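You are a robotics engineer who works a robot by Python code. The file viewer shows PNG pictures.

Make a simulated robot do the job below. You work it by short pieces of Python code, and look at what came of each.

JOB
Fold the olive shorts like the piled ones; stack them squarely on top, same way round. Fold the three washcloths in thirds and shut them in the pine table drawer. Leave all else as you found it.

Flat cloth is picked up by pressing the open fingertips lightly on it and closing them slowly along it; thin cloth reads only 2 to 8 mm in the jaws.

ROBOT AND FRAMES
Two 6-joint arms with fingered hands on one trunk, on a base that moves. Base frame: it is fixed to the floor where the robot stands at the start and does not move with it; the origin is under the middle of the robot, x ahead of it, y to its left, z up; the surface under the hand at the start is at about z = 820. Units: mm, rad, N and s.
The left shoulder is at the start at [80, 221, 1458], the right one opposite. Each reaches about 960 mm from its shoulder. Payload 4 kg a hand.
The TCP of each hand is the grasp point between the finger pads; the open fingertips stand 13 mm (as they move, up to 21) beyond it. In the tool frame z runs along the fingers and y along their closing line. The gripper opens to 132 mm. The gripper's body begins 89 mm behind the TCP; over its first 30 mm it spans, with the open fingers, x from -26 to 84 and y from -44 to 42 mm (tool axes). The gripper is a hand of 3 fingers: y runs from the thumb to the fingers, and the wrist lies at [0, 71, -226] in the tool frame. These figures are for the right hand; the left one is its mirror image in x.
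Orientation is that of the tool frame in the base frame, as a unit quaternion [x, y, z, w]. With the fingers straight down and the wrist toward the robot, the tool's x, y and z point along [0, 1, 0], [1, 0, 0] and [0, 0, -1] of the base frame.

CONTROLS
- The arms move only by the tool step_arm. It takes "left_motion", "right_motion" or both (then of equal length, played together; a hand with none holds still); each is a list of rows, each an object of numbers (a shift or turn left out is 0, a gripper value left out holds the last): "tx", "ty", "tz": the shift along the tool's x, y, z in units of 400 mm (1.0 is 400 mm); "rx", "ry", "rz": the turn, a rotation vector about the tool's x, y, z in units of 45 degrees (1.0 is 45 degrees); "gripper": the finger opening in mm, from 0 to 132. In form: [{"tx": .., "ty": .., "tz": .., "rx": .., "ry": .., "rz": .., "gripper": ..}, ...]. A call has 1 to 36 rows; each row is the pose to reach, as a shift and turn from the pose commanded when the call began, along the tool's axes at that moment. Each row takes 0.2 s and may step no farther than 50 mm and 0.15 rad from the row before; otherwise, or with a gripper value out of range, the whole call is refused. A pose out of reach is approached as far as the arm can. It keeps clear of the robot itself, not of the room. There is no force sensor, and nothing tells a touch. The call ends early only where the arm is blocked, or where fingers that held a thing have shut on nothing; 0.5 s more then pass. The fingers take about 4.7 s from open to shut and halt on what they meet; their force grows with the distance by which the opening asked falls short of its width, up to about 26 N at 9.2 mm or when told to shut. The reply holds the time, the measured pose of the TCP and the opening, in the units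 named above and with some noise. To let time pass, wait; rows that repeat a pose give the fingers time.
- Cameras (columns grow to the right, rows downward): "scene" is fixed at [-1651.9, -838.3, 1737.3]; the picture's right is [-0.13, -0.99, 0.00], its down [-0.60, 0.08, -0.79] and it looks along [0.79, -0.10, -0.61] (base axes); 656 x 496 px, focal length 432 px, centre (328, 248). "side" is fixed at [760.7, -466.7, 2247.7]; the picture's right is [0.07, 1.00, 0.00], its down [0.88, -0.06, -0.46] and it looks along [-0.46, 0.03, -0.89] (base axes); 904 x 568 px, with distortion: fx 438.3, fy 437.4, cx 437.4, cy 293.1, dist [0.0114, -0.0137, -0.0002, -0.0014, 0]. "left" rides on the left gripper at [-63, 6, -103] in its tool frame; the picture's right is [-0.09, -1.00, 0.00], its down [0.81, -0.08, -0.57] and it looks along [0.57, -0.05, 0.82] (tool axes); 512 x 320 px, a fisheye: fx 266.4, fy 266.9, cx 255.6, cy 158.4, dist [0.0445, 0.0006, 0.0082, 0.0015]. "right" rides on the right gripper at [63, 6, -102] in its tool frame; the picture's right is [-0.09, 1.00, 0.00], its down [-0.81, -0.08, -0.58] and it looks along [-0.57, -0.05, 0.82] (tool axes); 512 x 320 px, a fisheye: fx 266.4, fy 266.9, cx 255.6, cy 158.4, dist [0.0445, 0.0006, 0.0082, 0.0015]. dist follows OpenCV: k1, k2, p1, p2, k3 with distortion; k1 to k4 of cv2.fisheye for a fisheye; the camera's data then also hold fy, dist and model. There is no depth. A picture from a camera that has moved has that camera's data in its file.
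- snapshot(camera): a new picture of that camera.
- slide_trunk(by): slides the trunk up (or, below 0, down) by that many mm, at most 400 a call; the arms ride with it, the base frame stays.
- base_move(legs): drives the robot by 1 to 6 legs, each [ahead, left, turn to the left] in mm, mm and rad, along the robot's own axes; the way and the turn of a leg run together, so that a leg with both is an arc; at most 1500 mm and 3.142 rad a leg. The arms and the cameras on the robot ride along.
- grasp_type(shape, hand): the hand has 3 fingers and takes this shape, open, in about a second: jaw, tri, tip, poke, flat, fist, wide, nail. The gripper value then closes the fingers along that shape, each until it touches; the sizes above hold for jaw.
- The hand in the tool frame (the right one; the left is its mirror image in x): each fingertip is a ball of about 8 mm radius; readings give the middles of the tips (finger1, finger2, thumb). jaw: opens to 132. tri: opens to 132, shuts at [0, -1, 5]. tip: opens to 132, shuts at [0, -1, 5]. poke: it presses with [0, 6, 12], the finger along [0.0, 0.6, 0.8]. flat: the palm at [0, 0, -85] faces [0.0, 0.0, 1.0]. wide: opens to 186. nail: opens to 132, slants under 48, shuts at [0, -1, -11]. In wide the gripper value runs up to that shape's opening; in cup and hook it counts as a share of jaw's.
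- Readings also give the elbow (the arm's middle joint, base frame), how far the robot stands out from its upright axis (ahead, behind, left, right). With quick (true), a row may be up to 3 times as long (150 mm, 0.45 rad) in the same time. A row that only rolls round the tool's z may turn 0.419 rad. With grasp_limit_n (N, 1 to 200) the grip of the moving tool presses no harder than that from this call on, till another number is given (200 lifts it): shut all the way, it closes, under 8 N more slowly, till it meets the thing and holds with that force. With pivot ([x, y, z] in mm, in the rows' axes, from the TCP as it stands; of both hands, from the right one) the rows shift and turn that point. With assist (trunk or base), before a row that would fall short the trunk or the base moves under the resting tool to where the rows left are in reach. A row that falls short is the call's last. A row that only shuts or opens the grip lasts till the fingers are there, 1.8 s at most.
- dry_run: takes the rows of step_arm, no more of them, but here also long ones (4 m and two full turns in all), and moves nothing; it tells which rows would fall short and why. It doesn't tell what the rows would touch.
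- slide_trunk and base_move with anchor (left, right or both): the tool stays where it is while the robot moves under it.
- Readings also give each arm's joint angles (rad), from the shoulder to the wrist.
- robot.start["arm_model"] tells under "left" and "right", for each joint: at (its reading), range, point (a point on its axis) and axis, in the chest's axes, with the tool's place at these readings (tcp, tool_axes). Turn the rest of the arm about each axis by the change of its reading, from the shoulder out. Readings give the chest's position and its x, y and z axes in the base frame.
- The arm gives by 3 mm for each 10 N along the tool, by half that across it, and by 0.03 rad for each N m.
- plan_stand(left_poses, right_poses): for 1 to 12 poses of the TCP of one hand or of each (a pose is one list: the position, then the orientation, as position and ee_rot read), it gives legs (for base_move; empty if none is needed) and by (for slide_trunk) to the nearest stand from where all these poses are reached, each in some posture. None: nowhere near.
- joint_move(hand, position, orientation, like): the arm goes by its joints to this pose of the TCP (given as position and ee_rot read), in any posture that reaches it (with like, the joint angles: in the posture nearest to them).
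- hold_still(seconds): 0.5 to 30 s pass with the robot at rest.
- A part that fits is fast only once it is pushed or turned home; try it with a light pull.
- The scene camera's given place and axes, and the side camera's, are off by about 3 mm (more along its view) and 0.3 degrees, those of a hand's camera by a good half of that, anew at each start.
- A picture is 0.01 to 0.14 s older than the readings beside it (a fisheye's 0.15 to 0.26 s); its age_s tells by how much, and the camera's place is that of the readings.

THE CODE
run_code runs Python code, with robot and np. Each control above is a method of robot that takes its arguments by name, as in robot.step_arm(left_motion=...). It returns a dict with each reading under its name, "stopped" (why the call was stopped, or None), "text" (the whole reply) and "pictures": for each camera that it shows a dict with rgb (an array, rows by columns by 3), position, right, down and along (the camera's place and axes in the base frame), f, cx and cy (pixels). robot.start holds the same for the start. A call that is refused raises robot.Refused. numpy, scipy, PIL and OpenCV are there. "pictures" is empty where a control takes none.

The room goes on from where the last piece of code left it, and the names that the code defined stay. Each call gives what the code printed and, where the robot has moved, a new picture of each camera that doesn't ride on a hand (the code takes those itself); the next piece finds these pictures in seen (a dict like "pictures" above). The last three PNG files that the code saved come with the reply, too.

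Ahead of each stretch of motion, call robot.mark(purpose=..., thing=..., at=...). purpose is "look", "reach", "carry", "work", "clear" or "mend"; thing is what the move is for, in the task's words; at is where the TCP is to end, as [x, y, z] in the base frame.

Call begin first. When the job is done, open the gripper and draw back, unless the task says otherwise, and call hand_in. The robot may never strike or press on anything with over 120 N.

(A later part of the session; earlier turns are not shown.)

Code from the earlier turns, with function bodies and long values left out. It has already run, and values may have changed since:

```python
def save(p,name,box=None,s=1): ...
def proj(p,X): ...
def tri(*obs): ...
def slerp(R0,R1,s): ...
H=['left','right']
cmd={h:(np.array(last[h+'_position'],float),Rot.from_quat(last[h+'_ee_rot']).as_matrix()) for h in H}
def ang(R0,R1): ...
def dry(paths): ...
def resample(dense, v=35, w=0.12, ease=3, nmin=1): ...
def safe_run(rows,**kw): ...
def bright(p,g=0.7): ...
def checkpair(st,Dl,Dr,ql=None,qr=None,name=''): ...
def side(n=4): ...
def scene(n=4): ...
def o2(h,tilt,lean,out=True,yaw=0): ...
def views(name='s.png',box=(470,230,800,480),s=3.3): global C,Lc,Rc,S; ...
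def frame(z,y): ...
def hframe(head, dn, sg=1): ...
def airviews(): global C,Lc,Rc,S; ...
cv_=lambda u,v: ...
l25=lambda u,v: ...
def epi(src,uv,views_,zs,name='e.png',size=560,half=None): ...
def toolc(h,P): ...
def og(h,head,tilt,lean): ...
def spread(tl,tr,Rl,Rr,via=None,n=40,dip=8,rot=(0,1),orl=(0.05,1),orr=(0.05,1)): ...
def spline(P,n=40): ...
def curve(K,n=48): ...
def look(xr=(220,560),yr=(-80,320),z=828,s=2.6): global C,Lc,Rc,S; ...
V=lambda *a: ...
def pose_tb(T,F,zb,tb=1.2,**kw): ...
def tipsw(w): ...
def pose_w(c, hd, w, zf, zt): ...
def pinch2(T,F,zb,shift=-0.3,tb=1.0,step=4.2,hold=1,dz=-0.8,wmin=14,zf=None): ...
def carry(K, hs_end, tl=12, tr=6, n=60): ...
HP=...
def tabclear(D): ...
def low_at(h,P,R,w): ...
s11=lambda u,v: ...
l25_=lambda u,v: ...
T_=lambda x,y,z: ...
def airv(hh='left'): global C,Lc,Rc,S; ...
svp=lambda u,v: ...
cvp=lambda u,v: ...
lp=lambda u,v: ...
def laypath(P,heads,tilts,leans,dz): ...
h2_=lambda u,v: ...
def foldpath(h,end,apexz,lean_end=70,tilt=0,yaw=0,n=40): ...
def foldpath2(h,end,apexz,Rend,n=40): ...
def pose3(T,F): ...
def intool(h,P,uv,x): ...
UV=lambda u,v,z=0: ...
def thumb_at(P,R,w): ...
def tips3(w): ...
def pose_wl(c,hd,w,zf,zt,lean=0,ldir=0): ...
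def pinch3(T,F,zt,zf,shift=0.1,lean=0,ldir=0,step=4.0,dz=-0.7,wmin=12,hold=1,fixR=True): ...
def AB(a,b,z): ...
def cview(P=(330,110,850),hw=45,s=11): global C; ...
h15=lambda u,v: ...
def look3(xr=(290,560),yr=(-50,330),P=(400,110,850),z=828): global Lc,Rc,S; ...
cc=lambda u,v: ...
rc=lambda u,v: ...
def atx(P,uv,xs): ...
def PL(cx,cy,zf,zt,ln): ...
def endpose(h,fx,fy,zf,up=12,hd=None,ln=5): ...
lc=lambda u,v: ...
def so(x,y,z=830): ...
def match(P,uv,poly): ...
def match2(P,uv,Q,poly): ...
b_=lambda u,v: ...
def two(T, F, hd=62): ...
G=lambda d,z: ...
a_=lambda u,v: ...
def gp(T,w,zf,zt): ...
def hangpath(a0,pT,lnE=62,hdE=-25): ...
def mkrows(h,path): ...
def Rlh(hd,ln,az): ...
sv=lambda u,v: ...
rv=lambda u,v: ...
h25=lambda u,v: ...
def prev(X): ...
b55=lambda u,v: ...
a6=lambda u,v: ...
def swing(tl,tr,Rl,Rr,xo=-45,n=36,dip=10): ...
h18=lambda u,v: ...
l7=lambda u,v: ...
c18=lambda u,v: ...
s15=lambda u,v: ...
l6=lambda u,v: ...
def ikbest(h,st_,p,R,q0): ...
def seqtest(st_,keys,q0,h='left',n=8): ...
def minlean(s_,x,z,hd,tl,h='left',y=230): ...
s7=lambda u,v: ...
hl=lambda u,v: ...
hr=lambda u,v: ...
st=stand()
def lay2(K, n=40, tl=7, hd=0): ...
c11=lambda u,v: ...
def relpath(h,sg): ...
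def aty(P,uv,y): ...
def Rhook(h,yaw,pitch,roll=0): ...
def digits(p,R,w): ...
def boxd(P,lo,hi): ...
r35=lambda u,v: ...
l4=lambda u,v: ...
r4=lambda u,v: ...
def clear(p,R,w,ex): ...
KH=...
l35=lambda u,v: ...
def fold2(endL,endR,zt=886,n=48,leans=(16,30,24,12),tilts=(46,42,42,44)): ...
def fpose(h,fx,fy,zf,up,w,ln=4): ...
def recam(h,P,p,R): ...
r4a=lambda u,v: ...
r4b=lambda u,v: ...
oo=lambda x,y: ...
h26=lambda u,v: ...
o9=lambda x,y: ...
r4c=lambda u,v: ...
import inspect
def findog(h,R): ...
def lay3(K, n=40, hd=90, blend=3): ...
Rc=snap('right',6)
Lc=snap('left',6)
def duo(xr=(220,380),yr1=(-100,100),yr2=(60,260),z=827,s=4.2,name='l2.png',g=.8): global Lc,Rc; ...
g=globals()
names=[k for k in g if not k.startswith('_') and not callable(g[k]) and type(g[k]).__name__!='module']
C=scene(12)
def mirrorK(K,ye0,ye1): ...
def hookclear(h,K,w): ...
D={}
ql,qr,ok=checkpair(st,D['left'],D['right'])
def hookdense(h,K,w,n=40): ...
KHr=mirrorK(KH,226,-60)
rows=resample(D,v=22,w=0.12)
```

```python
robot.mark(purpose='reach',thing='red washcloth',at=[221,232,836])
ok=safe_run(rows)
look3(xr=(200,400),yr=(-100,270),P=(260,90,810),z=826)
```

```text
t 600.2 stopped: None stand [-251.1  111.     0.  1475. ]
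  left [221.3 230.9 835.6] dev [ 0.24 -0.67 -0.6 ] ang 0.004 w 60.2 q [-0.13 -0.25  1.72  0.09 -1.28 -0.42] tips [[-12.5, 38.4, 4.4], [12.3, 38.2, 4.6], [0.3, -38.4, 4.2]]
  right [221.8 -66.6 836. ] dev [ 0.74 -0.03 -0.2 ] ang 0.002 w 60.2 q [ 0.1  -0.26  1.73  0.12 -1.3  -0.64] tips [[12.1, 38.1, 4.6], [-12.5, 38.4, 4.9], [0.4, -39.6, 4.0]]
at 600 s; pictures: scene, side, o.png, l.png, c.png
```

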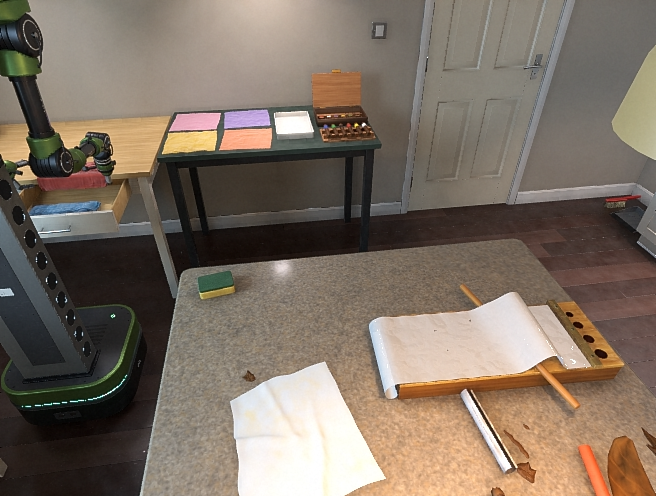

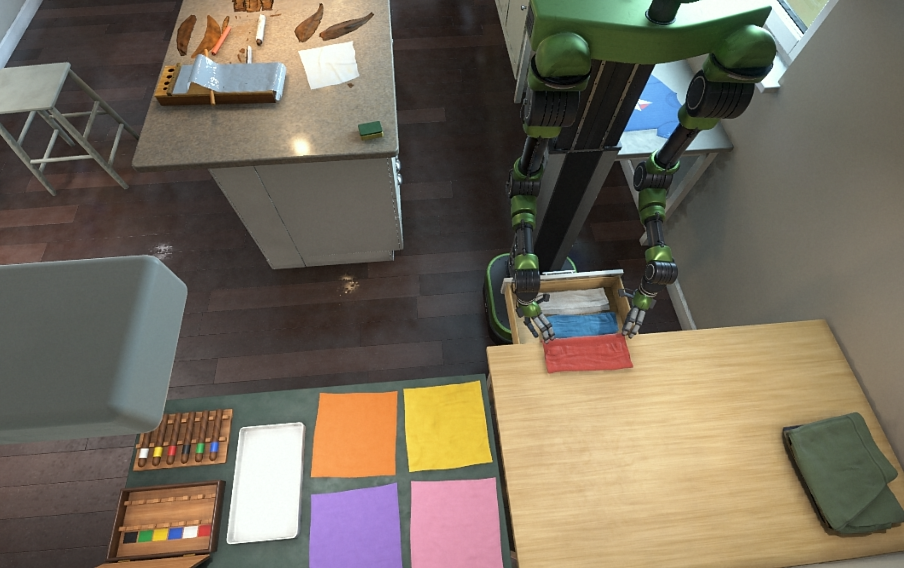

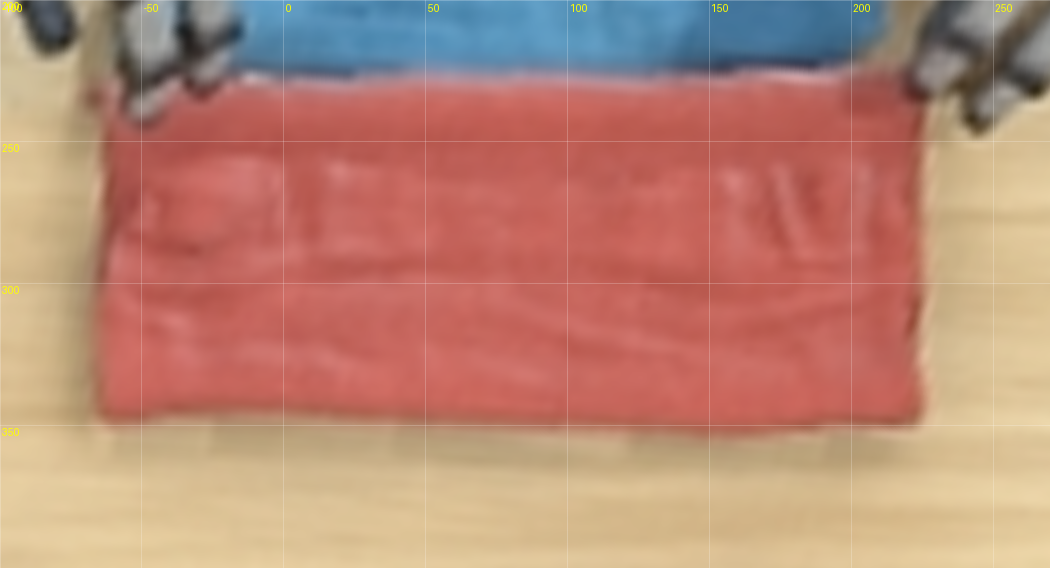

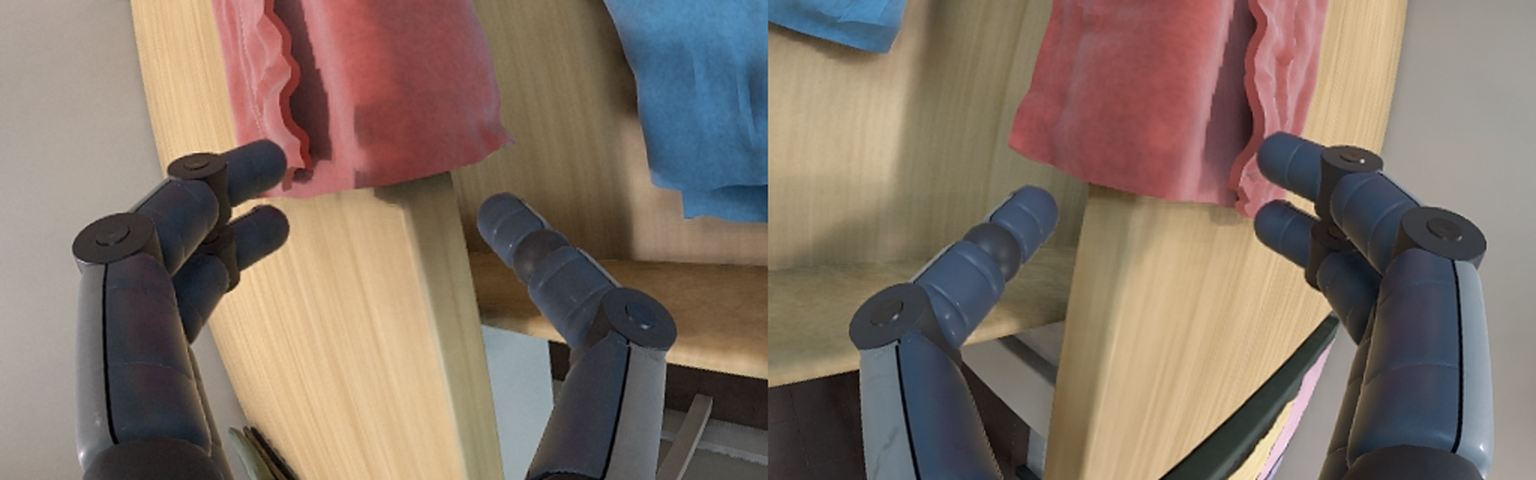

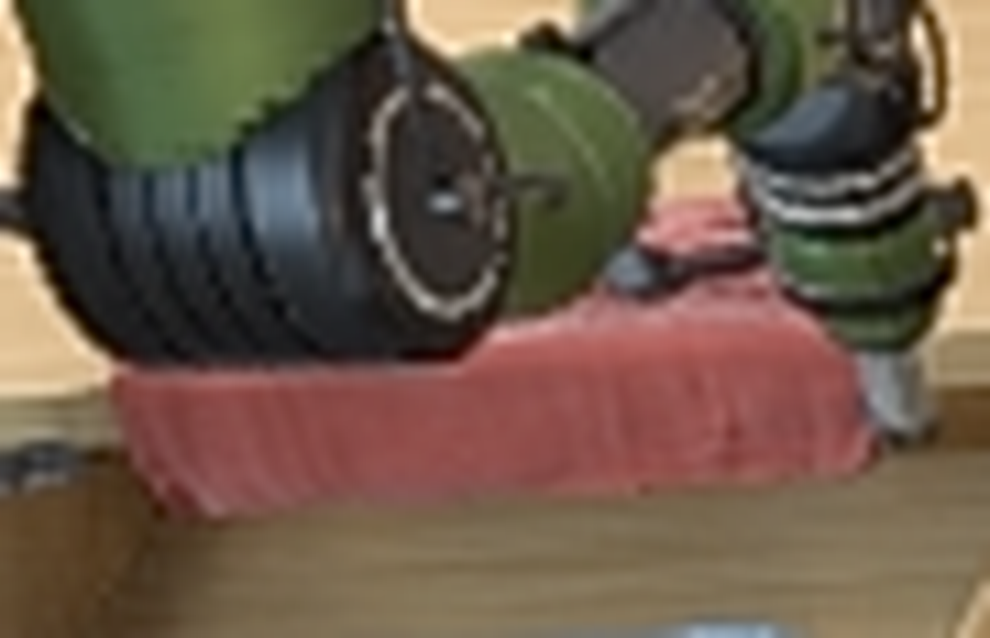

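```python
q=proj(C,[V(260,90,810)])[0]; ox,oy=int(q[0])-45,int(q[1])-31
sc_=lambda u,v:(ox+u/11-.5,oy+v/11-.5)
print(tri((Lc,(513/1.5,143/1.5)),(C,sc_(185,515))))
print(tri((Rc,((1009-768)/1.5,147/1.5)),(C,sc_(862,470))))
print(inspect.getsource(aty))
for uv in ((513,143),(480,162),(450,171),(410,181),(375,188),(340,191)): print('L',uv,aty(Lc,(uv[0]/1.5,uv[1]/1.5),[219,224]))
for uv in ((1009,147),(1040,163),(1087,180),(1130,193),(1180,203)): print('R',uv,aty(Rc,((uv[0]-768)/1.5,uv[1]/1.5),[-53,-60,-65]))
save(bright(Lc,.8),'l.png',(150,20,400,180),5); save(bright(Rc,.8),'r.png',(120,20,370,180),5)
```

```text
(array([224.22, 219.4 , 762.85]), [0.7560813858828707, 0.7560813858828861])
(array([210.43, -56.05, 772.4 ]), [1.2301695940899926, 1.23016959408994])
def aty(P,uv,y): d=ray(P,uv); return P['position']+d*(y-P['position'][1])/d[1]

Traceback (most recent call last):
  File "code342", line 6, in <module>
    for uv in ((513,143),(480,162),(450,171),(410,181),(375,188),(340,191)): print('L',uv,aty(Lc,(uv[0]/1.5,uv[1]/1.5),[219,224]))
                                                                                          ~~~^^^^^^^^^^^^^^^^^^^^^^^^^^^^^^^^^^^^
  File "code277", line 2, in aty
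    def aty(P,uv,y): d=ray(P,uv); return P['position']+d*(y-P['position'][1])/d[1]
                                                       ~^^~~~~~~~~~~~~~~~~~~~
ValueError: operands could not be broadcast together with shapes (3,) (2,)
at 600 s; pictures: none, as the robot has not moved
```

```python
for uv in ((513,143),(480,162),(450,171),(410,181),(375,188),(340,191)): print('L',uv,atx(Lc,(uv[0]/1.5,uv[1]/1.5),[218,224,230]))
for uv in ((1009,147),(1040,163),(1087,180),(1130,193),(1180,203)): print('R',uv,atx(Rc,((uv[0]-768)/1.5,uv[1]/1.5),[215,222,229,236]))
S=side(10); save(bright(S,.8),'s.png',(530,325,570,360),22)
save(bright(Lc,.8),'l.png',(150,20,400,180),5); save(bright(Rc,.8),'r.png',(120,20,370,180),5)
for X in ((210,-56,772),(222,-56,768),(230,-56,762),(226,-63,815)): print(X,(proj(S,[V(*X)])[0]+.5-[530,325])*22)
```

```text
L (513, 143) [[218.0, 220.0, 771.0], [224.0, 220.0, 762.0], [230.0, 220.0, 754.0]]
L (480, 162) [[218.0, 224.0, 793.0], [224.0, 224.0, 786.0], [230.0, 225.0, 779.0]]
L (450, 171) [[218.0, 224.0, 809.0], [224.0, 224.0, 803.0], [230.0, 225.0, 797.0]]
L (410, 181) [[218.0, 224.0, 827.0], [224.0, 224.0, 822.0], [230.0, 225.0, 817.0]]
L (375, 188) [[218.0, 223.0, 840.0], [224.0, 223.0, 836.0], [230.0, 224.0, 832.0]]
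L (340, 191) [[218.0, 221.0, 851.0], [224.0, 221.0, 848.0], [230.0, 222.0, 844.0]]
R (1009, 147) [[215.0, -57.0, 767.0], [222.0, -58.0, 756.0], [229.0, -58.0, 746.0], [236.0, -59.0, 735.0]]
R (1040, 163) [[215.0, -60.0, 789.0], [222.0, -61.0, 780.0], [229.0, -62.0, 771.0], [236.0, -62.0, 762.0]]
R (1087, 180) [[215.0, -61.0, 814.0], [222.0, -62.0, 807.0], [229.0, -63.0, 800.0], [236.0, -64.0, 793.0]]
R (1130, 193) [[215.0, -61.0, 832.0], [222.0, -62.0, 827.0], [229.0, -63.0, 821.0], [236.0, -64.0, 816.0]]
R (1180, 203) [[215.0, -60.0, 850.0], [222.0, -61.0, 845.0], [229.0, -61.0, 841.0], [236.0, -62.0, 837.0]]
(210, -56, 772) [219.46 339.02]
(222, -56, 768) [227.71 416.45]
(230, -56, 762) [228.97 475.4 ]
(226, -63, 815) [250.35 336.78]
at 600 s; pictures: s.png, l.png, r.png
```

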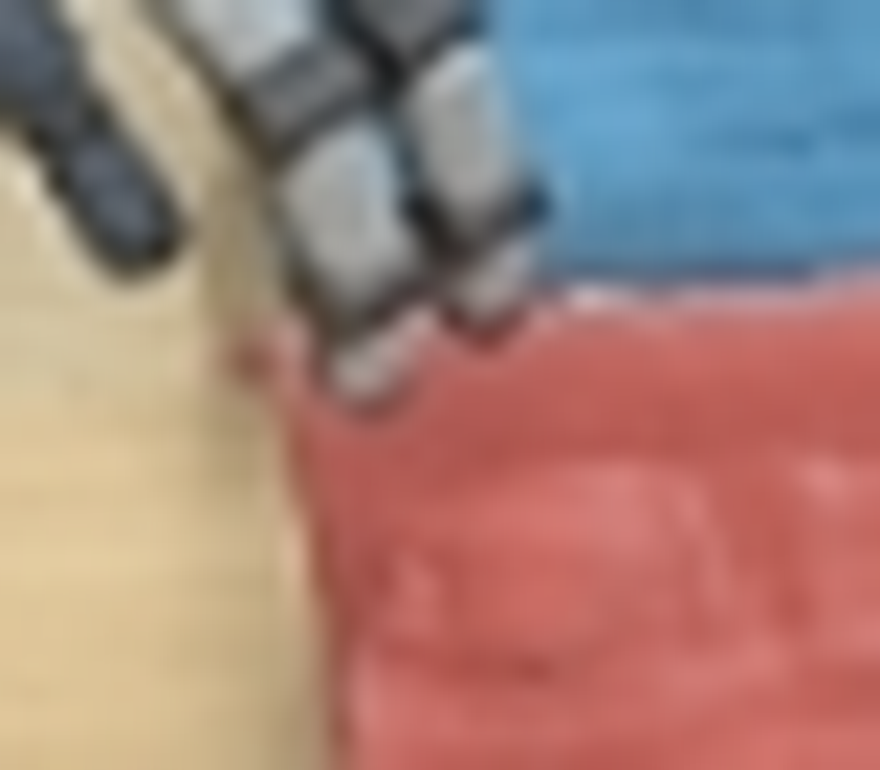

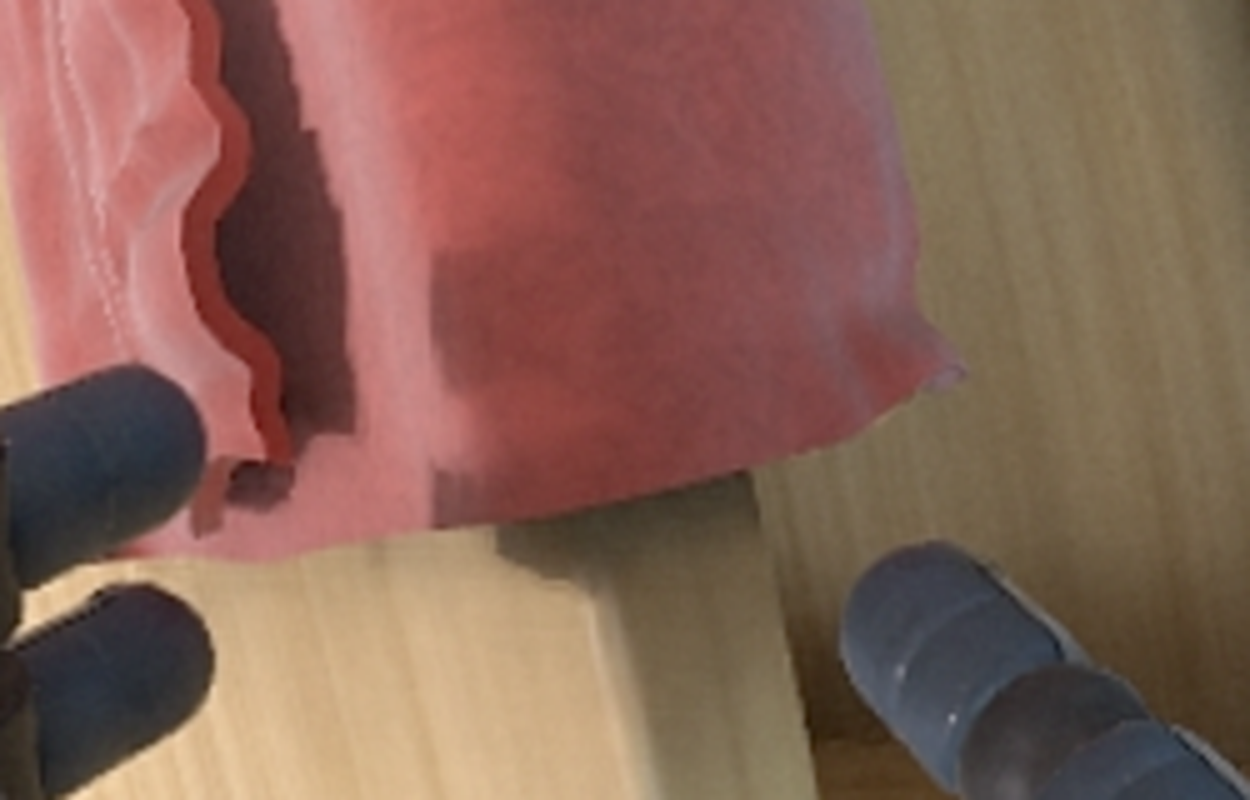

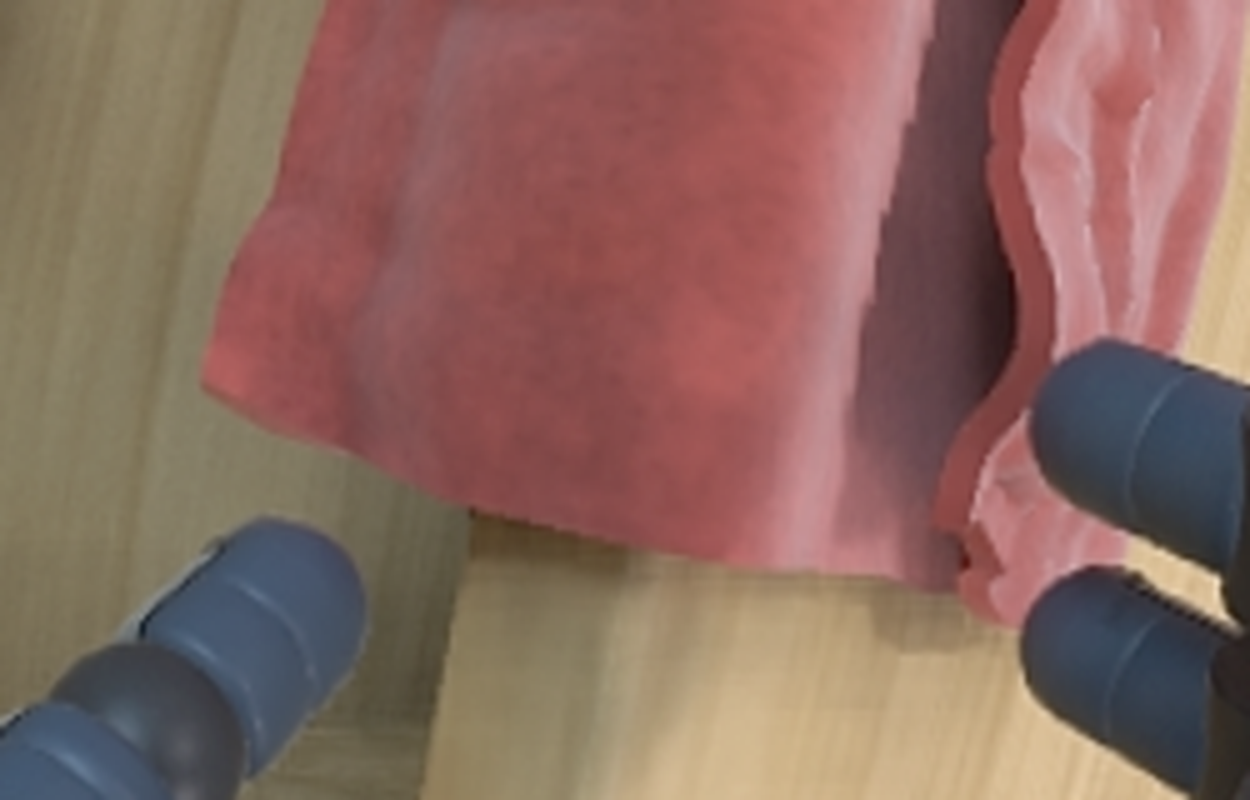

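```python
KHl=[((203,242,803),60,38),((212,240,789),60,35),((226,239,782.5),60,32.5),((237,234,781),54,31),((243,223,780),46,30),((243,212,780),38,29.5),((237,206,780),32,29.5),((228,204,780),27,30),((217,204,783),24,30),((206,204,791),22,31),((197,204,801),20,32)]
KHr=[((203,-77,803),60,38),((212,-75,790),61,35.5),((226,-74,783.5),62,33.5),((236,-69,782),56,32),((242,-59,781),47,31),((242,-49,780.5),38,30),((236,-43,780),32,30),((227,-41,780),27,30),((216,-41,783),24,30),((206,-41,791),22,31),((198,-41,801),20,32)]
D={'left':hookdense('left',KHl,61,60),'right':hookdense('right',KHr,61,60)}
for h in H:
    c=[clear(p,R,61,232 if h=='left' else 234) for p,R,_ in D[h]]
    print(h,np.min([k['slab'] for k in c],0),np.min([k['sideL' if h=='left' else 'sideR'] for k in c],0))
ql,qr,ok=checkpair(st,D['left'],D['right'])
rows=resample(D,v=8,w=0.09,ease=2); print(len(rows['left']),dry(rows))
```

```text
left [18.2 18.2  5. ] [ 85.2 100.7   9.8]
right [18.1 18.1  4.3] [98.1 82.7  9.1]
 errL 0.000 errR 0.000 marL [1.74 0.88 0.82 2.52 0.66 1.72] marR [1.67 0.88 0.82 2.51 0.6  1.55] dist 213
18 every row is in reach
left fingertips at the last pose, as now bent (base frame): [[200.0, 160.0, 865.0], [223.0, 169.0, 865.0], [197.0, 204.0, 800.0]]
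right fingertips at the last pose, as now bent (base frame): [[202.0, 2.0, 866.0], [224.0, -6.0, 866.0], [199.0, -41.0, 801.0]]
at 600 s; pictures: scene, side
```

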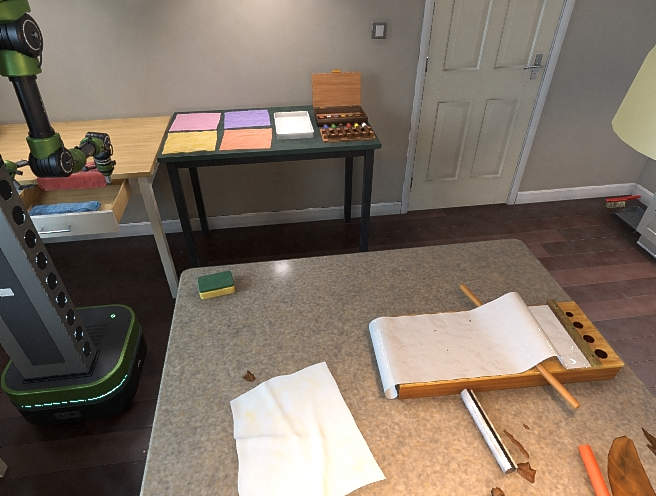

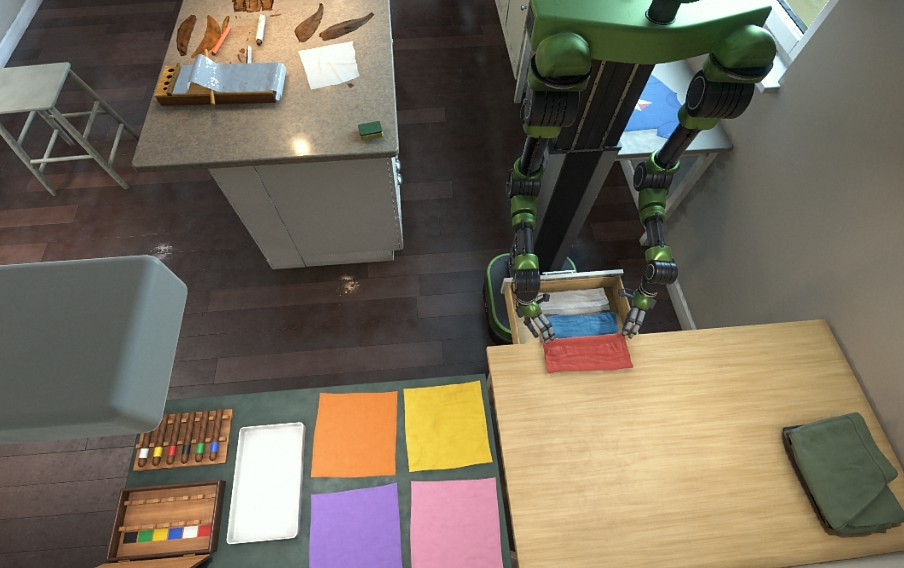

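```python
robot.mark(purpose='reach',thing='red washcloth',at=[205,185,835])
lo=lambda K:[((x,y,z-(0.7 if z<785 else 0)),a,b) for (x,y,z),a,b in K]
D={'left':hookdense('left',lo(KHl),69,60),'right':hookdense('right',lo(KHr),69,60)}
for h in H: D[h]=[(cmd[h][0],cmd[h][1],69.)]+[(p,R,69.) for p,R,_ in D[h][1:]]
rows=resample(D,v=8,w=0.09,ease=2)
ok=safe_run(rows)
look3(xr=(150,380),yr=(-100,270),P=(240,90,810),z=822)
```

```text
t 604.5 stopped: None stand [-251.1  111.     0.  1475. ]
  left [204.3 185.4 838.9] dev [ 0.67 -0.38 -0.69] ang 0.004 w 68.6 q [-0.01 -0.13  1.57  0.3  -1.34 -1.27] tips [[-11.6, 41.9, 4.2], [11.4, 42.9, 4.5], [0.1, -44.8, 4.7]]
  right [205.9 -22.6 839.3] dev [ 1.27  0.18 -0.29] ang 0.002 w 68.6 q [ 0.18 -0.12  1.57  0.32 -1.4  -1.45] tips [[11.6, 42.3, 4.9], [-11.6, 41.8, 4.9], [0.0, -43.8, 3.4]]
at 604 s; pictures: scene, side, o.png, l.png, c.png
```

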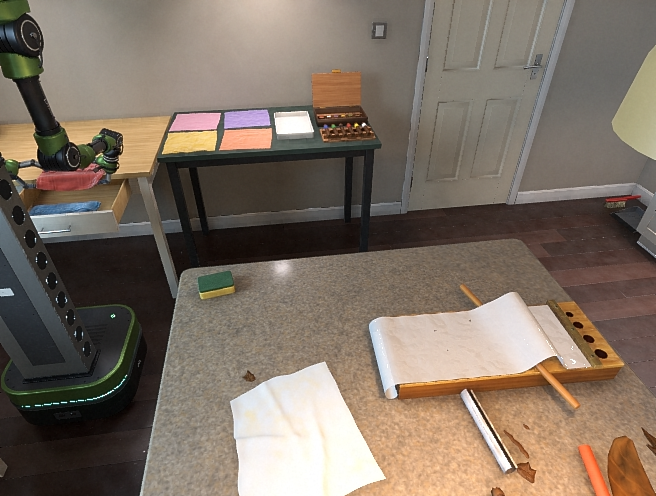

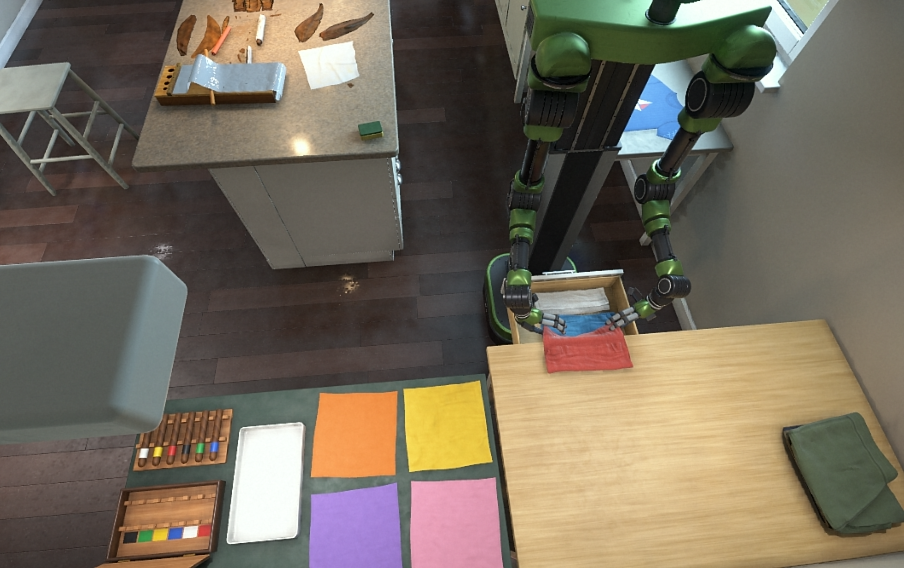

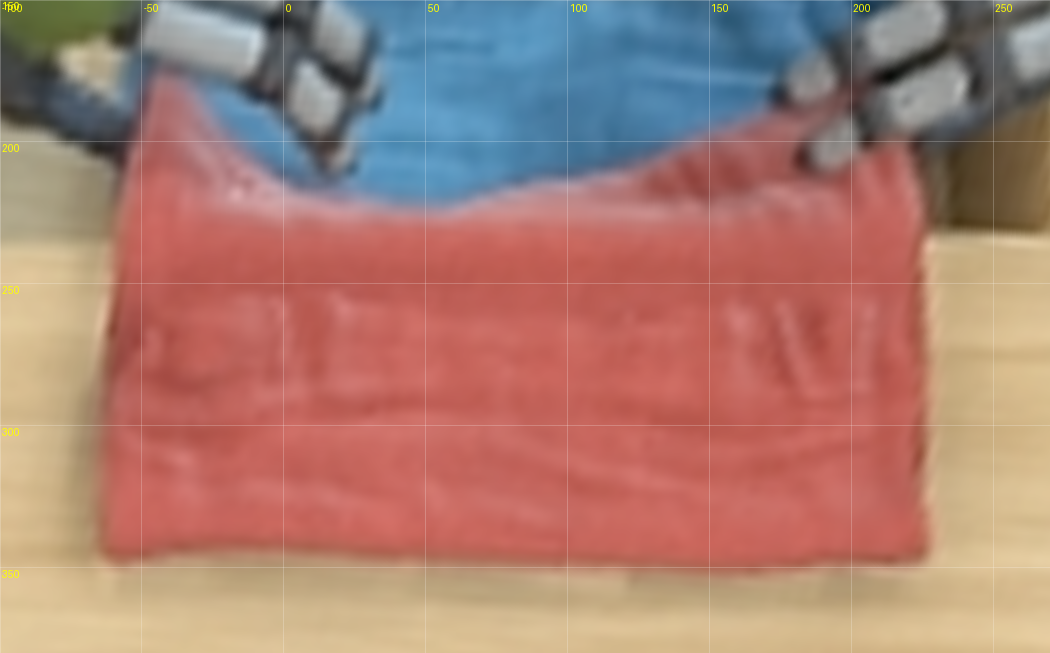

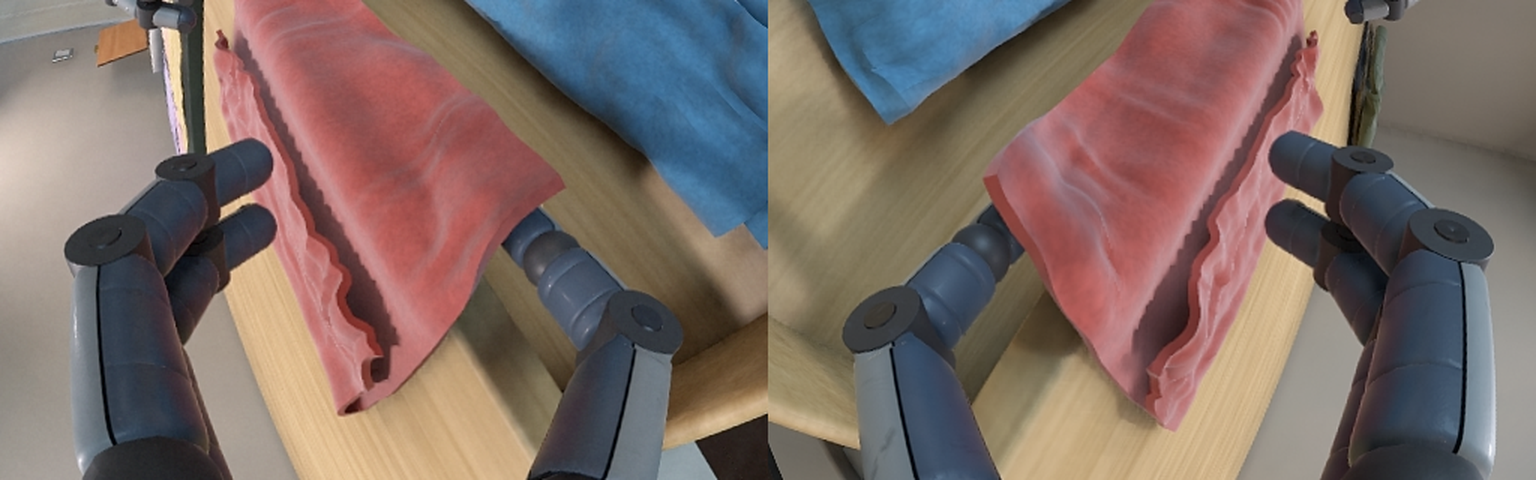

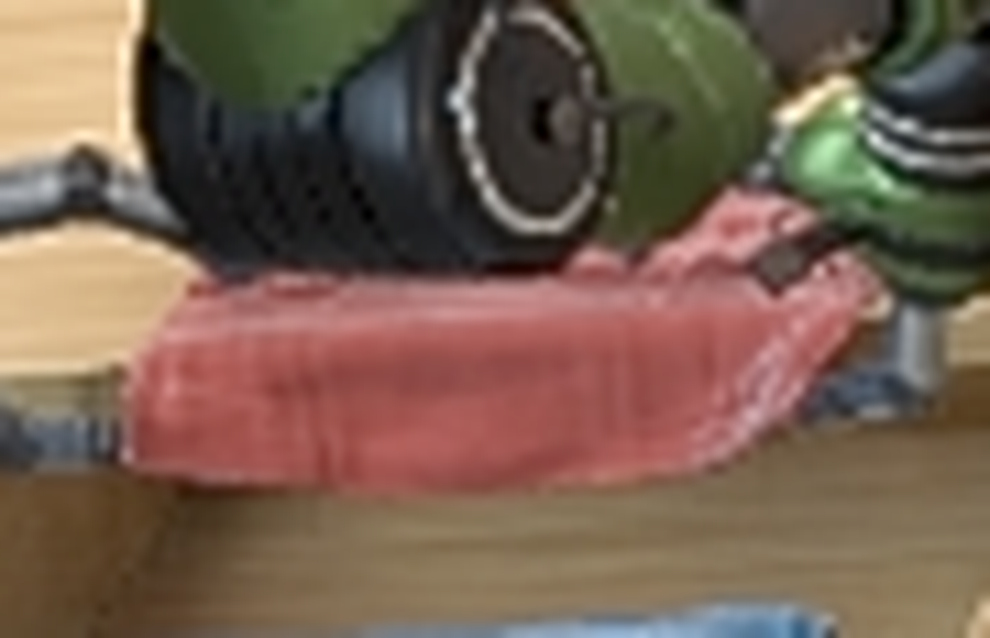

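```python
rows={}
ws=list(np.arange(64,8,-5.0))+[4,0,0]
for h,T0_,T1_ in (('left',V(197,204,801),V(194,202,808)),('right',V(198,-41,801),V(195,-37.5,808))):
    r=[]
    for i,w in enumerate(ws):
        f=min(1,(i+1)/10); R=Rhook(h,20,32+2*f)
        r.append((thumb_at(T0_+(T1_-T0_)*f,R,max(w+2,4)),R,float(w)))
    rows[h]=r
ok=safe_run(rows)
look3(xr=(150,380),yr=(-100,270),P=(240,90,810),z=822)
```

```text
t 608.4 stopped: None stand [-251.1  111.     0.  1475. ]
  left [196.2 196.1 816.3] dev [ 0.33 -0.77 -0.68] ang 0.003 w 6.4 q [-0.   -0.13  1.53  0.27 -1.31 -1.28] tips [[-11.7, 6.6, 3.7], [11.7, 8.2, 4.4], [-0.2, -7.0, 1.5]]
  right [197.7 -32.7 816.4] dev [ 0.83 -0.33 -0.58] ang 0.006 w 8.1 q [ 0.2  -0.12  1.51  0.29 -1.36 -1.48] tips [[12.6, 5.9, 2.8], [-12.5, 6.6, 2.5], [0.0, -6.1, 0.7]]
at 608 s; pictures: scene, side, o.png, l.png, c.png
```

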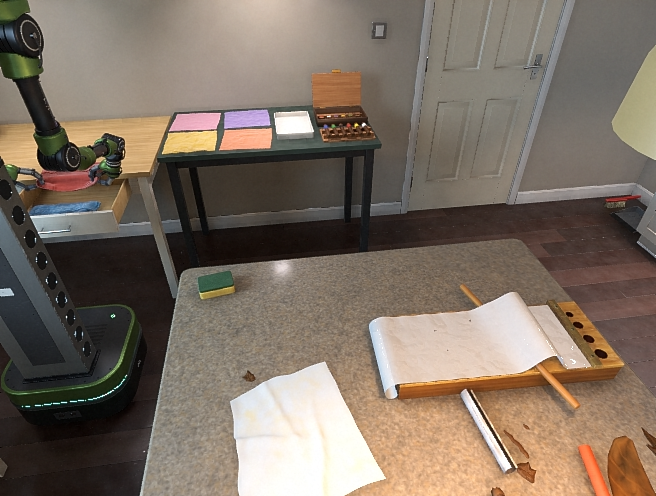

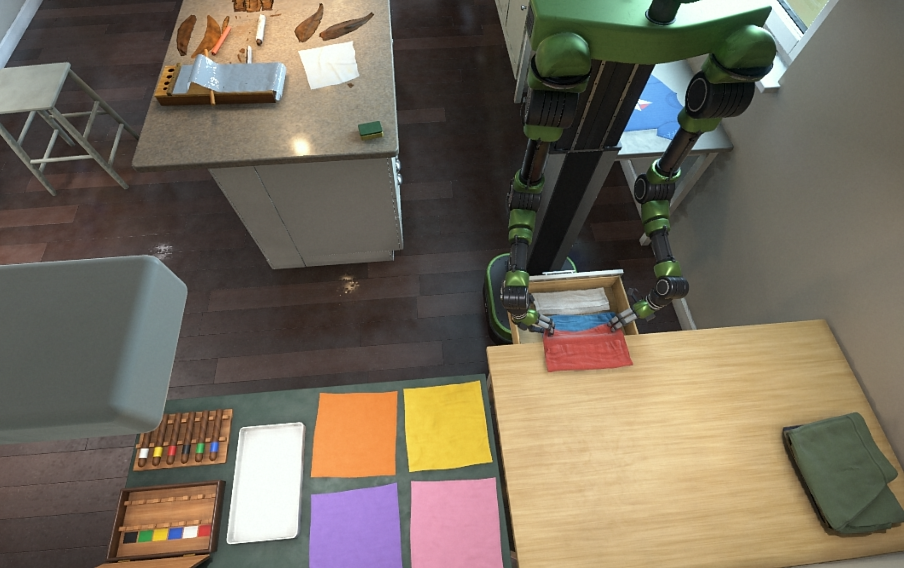

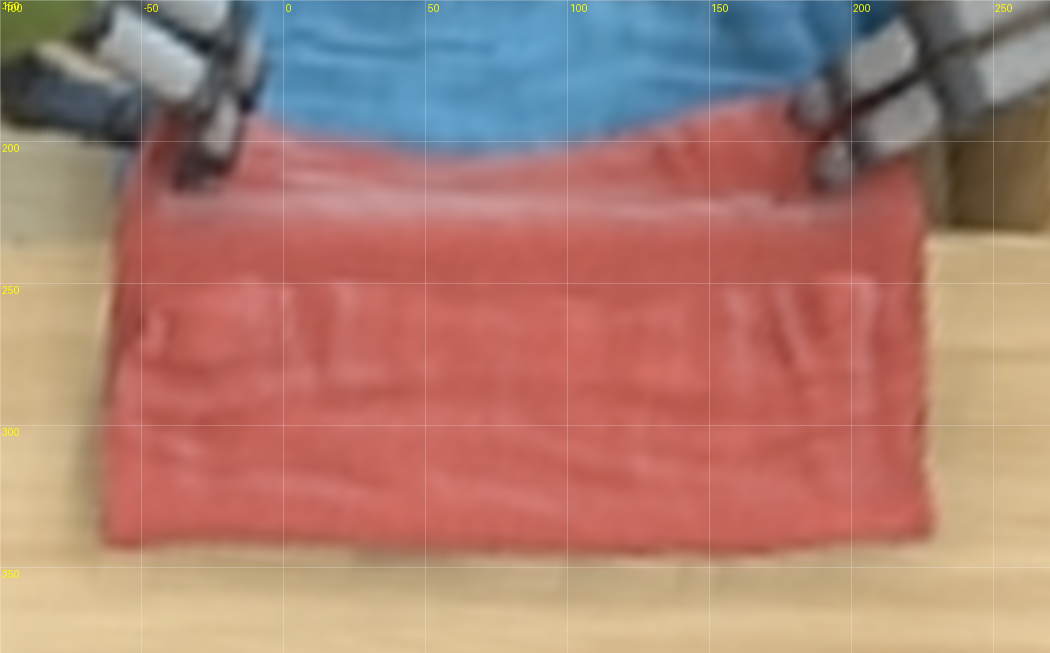

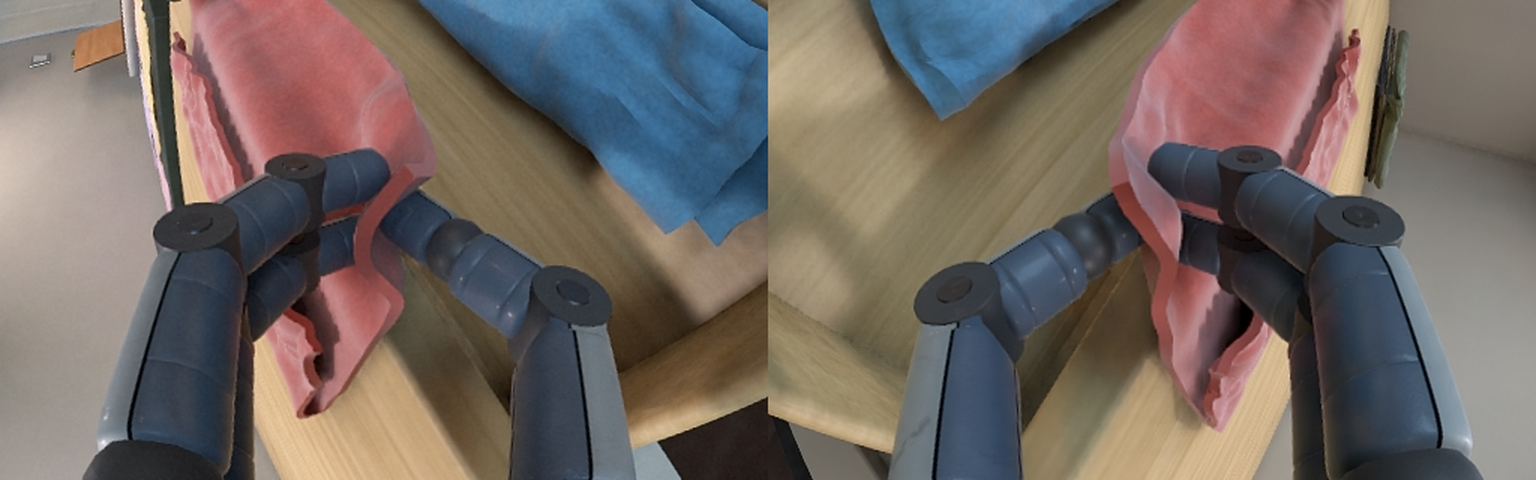

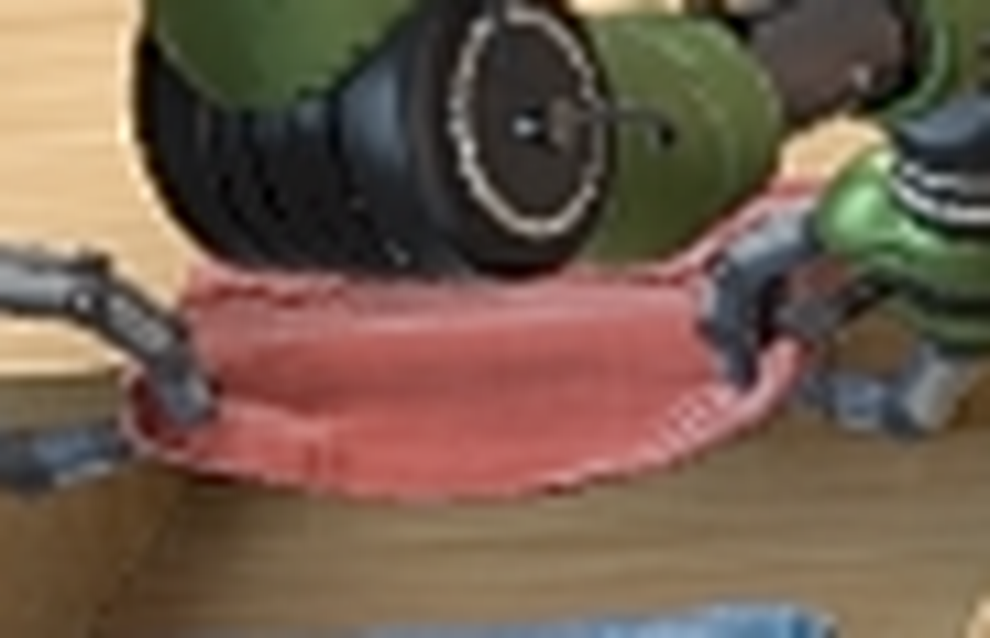

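```python
robot.mark(purpose='work',thing='red washcloth',at=[304,202,855])
D=fold2((303,202,855),(303,-38,854),zt=879,leans=(18,33,26,9))
ql,qr,ok=checkpair(st,D['left'],D['right'])
for h in H:
    m=[min(boxd(P_,V(233,-256,795),V(950,960,820))-r for dd in digits(p,R,6) for P_,r in dd) for p,R,_ in D[h]]
    hp=[min(boxd(p+R@V((1 if h=='right' else -1)*x,y,z),V(233,-256,795),V(950,960,820)) for x,z in HP for y in (-20,20) if z<-80) for p,R,_ in D[h]]
    print(h,np.round(m[::4]),round(min(hp)))
rows=resample(D,v=12,w=0.12); print(len(rows['left']))
if ok: safe_run(rows)
look3(xr=(200,400),yr=(-100,270),P=(280,90,830),z=832)
```

```text
errL 0.001 errR 0.001 marL [1.7  1.   0.82 1.45 0.09 1.71] marR [1.57 1.02 0.74 1.5  0.   1.54] dist 229
left [15. 18. 28. 34. 40. 44. 48. 49. 44. 37. 29. 22. 15.] 50
right [14. 17. 25. 32. 36. 40. 44. 45. 40. 34. 27. 20. 14.] 49
28
t 614.7 stopped: None stand [-251.1  111.     0.  1475. ]
  left [303.2 201.1 853.7] dev [ 0.2 -0.9 -1.3] ang 0.002 w 5.6 q [ 0.16  0.35  0.82  1.42 -1.67  0.99] tips [[-11.9, 5.5, 2.8], [12.1, 8.7, 4.5], [-0.4, -5.7, 0.7]]
  right [304.3 -38.1 853.1] dev [ 1.3 -0.1 -0.9] ang 0.003 w 7.0 q [ 0.3   0.4   0.74  1.36 -1.77  0.94] tips [[12.1, 5.1, 2.3], [-12.0, 6.3, 3.2], [0.0, -6.1, 0.7]]
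at 615 s; pictures: scene, side, o.png, l.png, c.png
```

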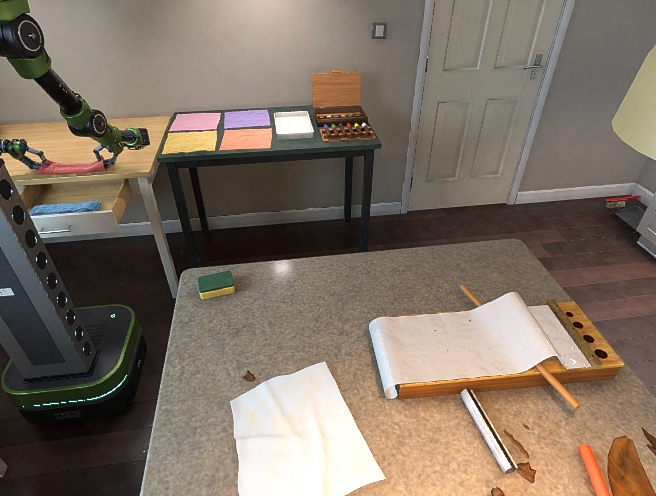

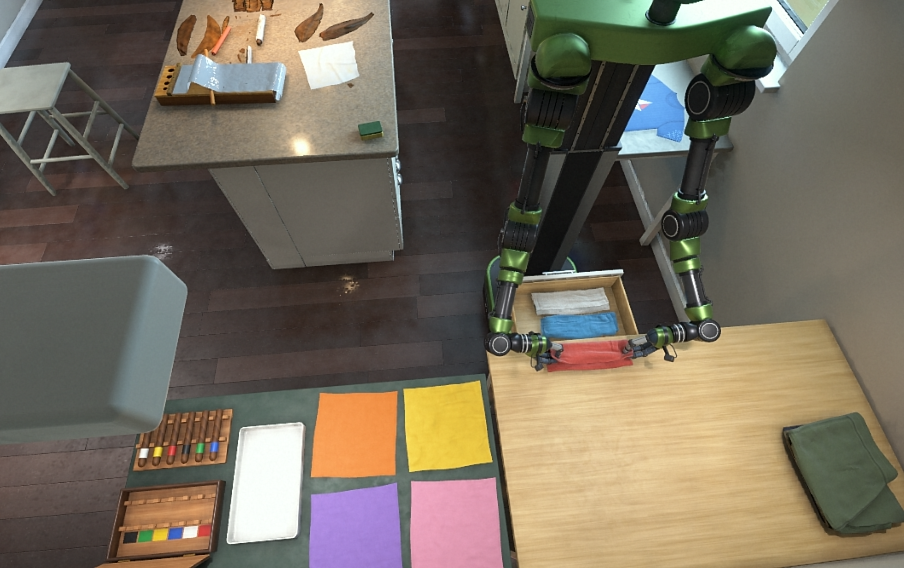

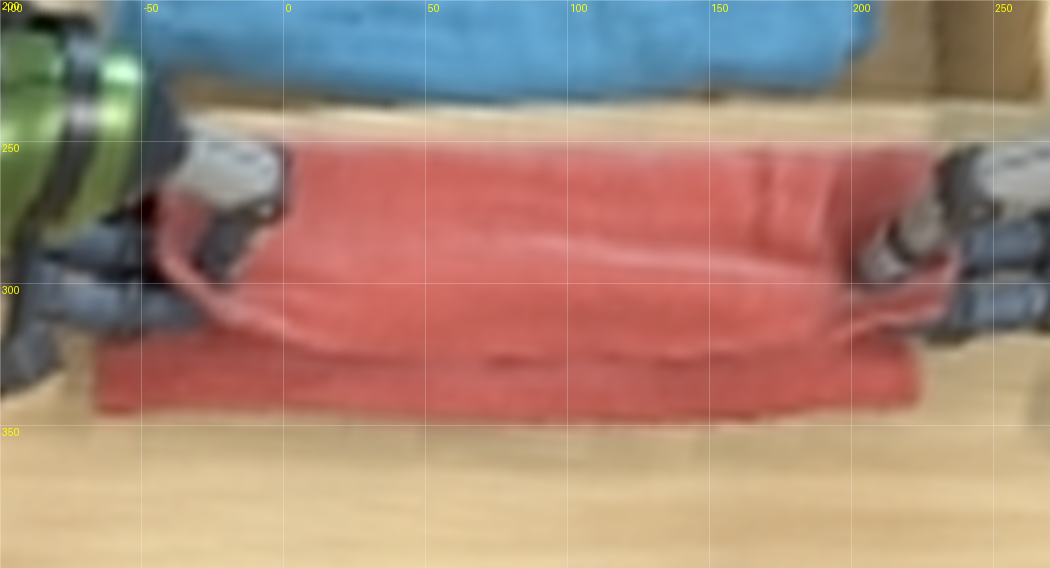

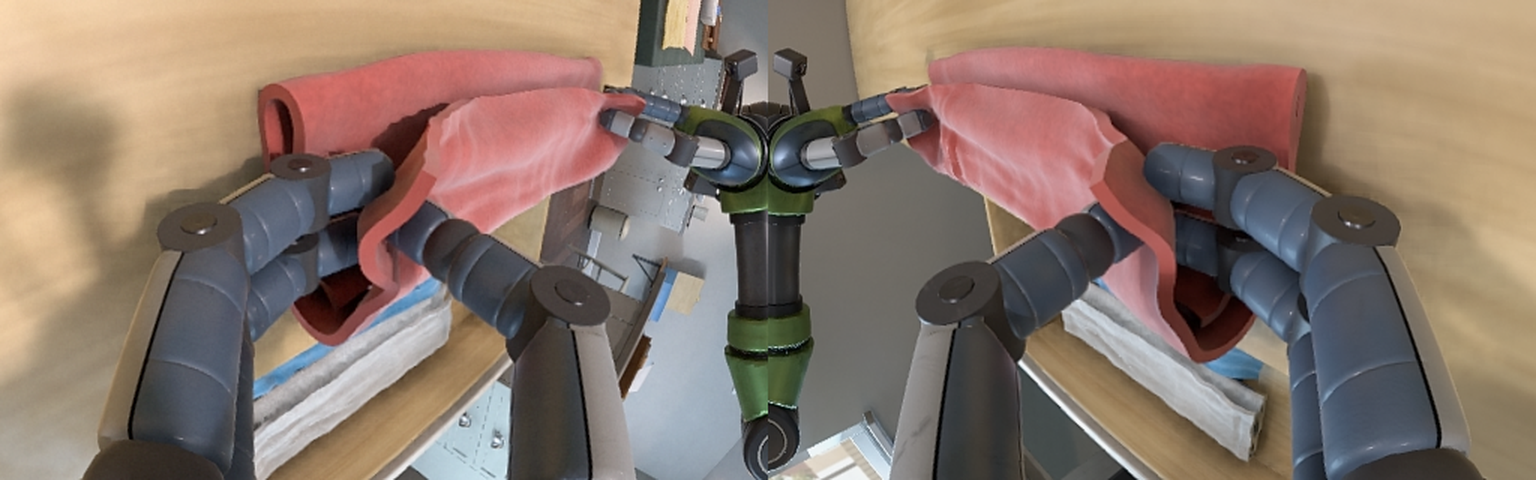

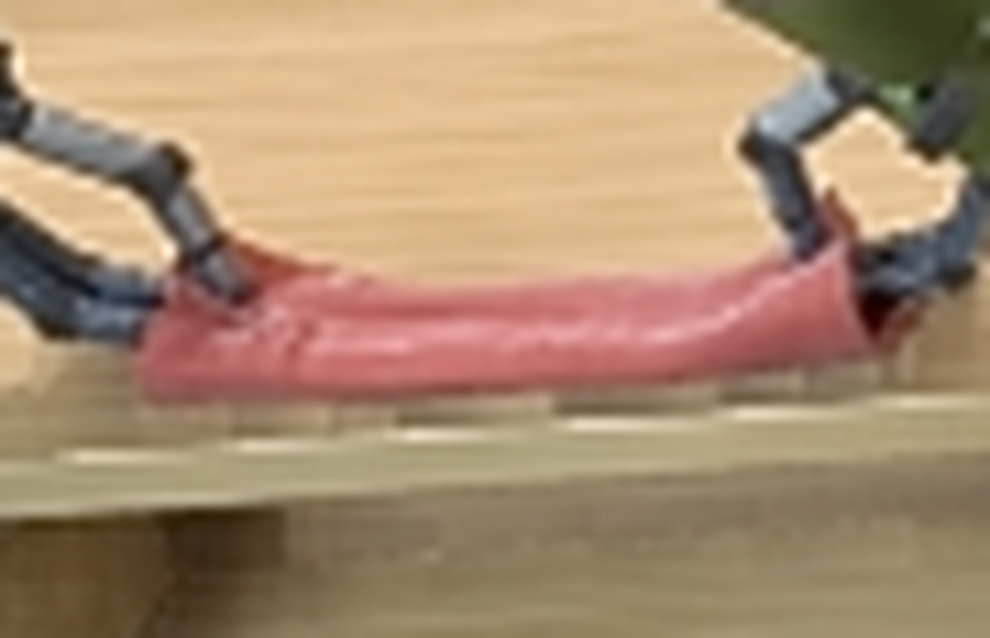

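```python
robot.mark(purpose='clear',thing='red washcloth',at=[305,240,868])
rows={}
for h,sg in (('left',1),('right',-1)):
    p0,R0=cmd[h]; p0=p0+V(2,0,-1); Fx=p0+R0@tipsw(0)[0]; r=[(p0,R0,6.)]
    for w,dy,dz in ((12,0,0),(17,0,0),(23,2,0),(28,7,0),(34,14,0),(39,23,0),(45,33,1),(50,42,3)):
        r.append((Fx+V(0,sg*dy,dz)-R0@tipsw(max(w-4,4))[0],R0,float(w)))
    rows[h]=r+[r[-1]]
ok=safe_run(rows)
look3(xr=(200,400),yr=(-100,270),P=(280,90,830),z=834)
```

```text
t 617.1 stopped: None stand [-251.1  111.     0.  1475. ]
  left [302.4 228.3 873. ] dev [ 0.14 -0.63 -1.29] ang 0.002 w 48.4 q [ 0.22  0.33  0.91  1.41 -1.73  1.06] tips [[-12.1, 33.2, 6.3], [11.5, 32.7, 4.5], [0.1, -34.2, 4.3]]
  right [303.2 -65.2 872.3] dev [ 0.94 -0.27 -0.99] ang 0.003 w 48.7 q [ 0.35  0.39  0.83  1.35 -1.83  1.  ] tips [[11.8, 32.6, 6.6], [-12.2, 32.7, 5.1], [-0.1, -33.8, 3.9]]
at 617 s; pictures: scene, side, o.png, l.png, c.png
```

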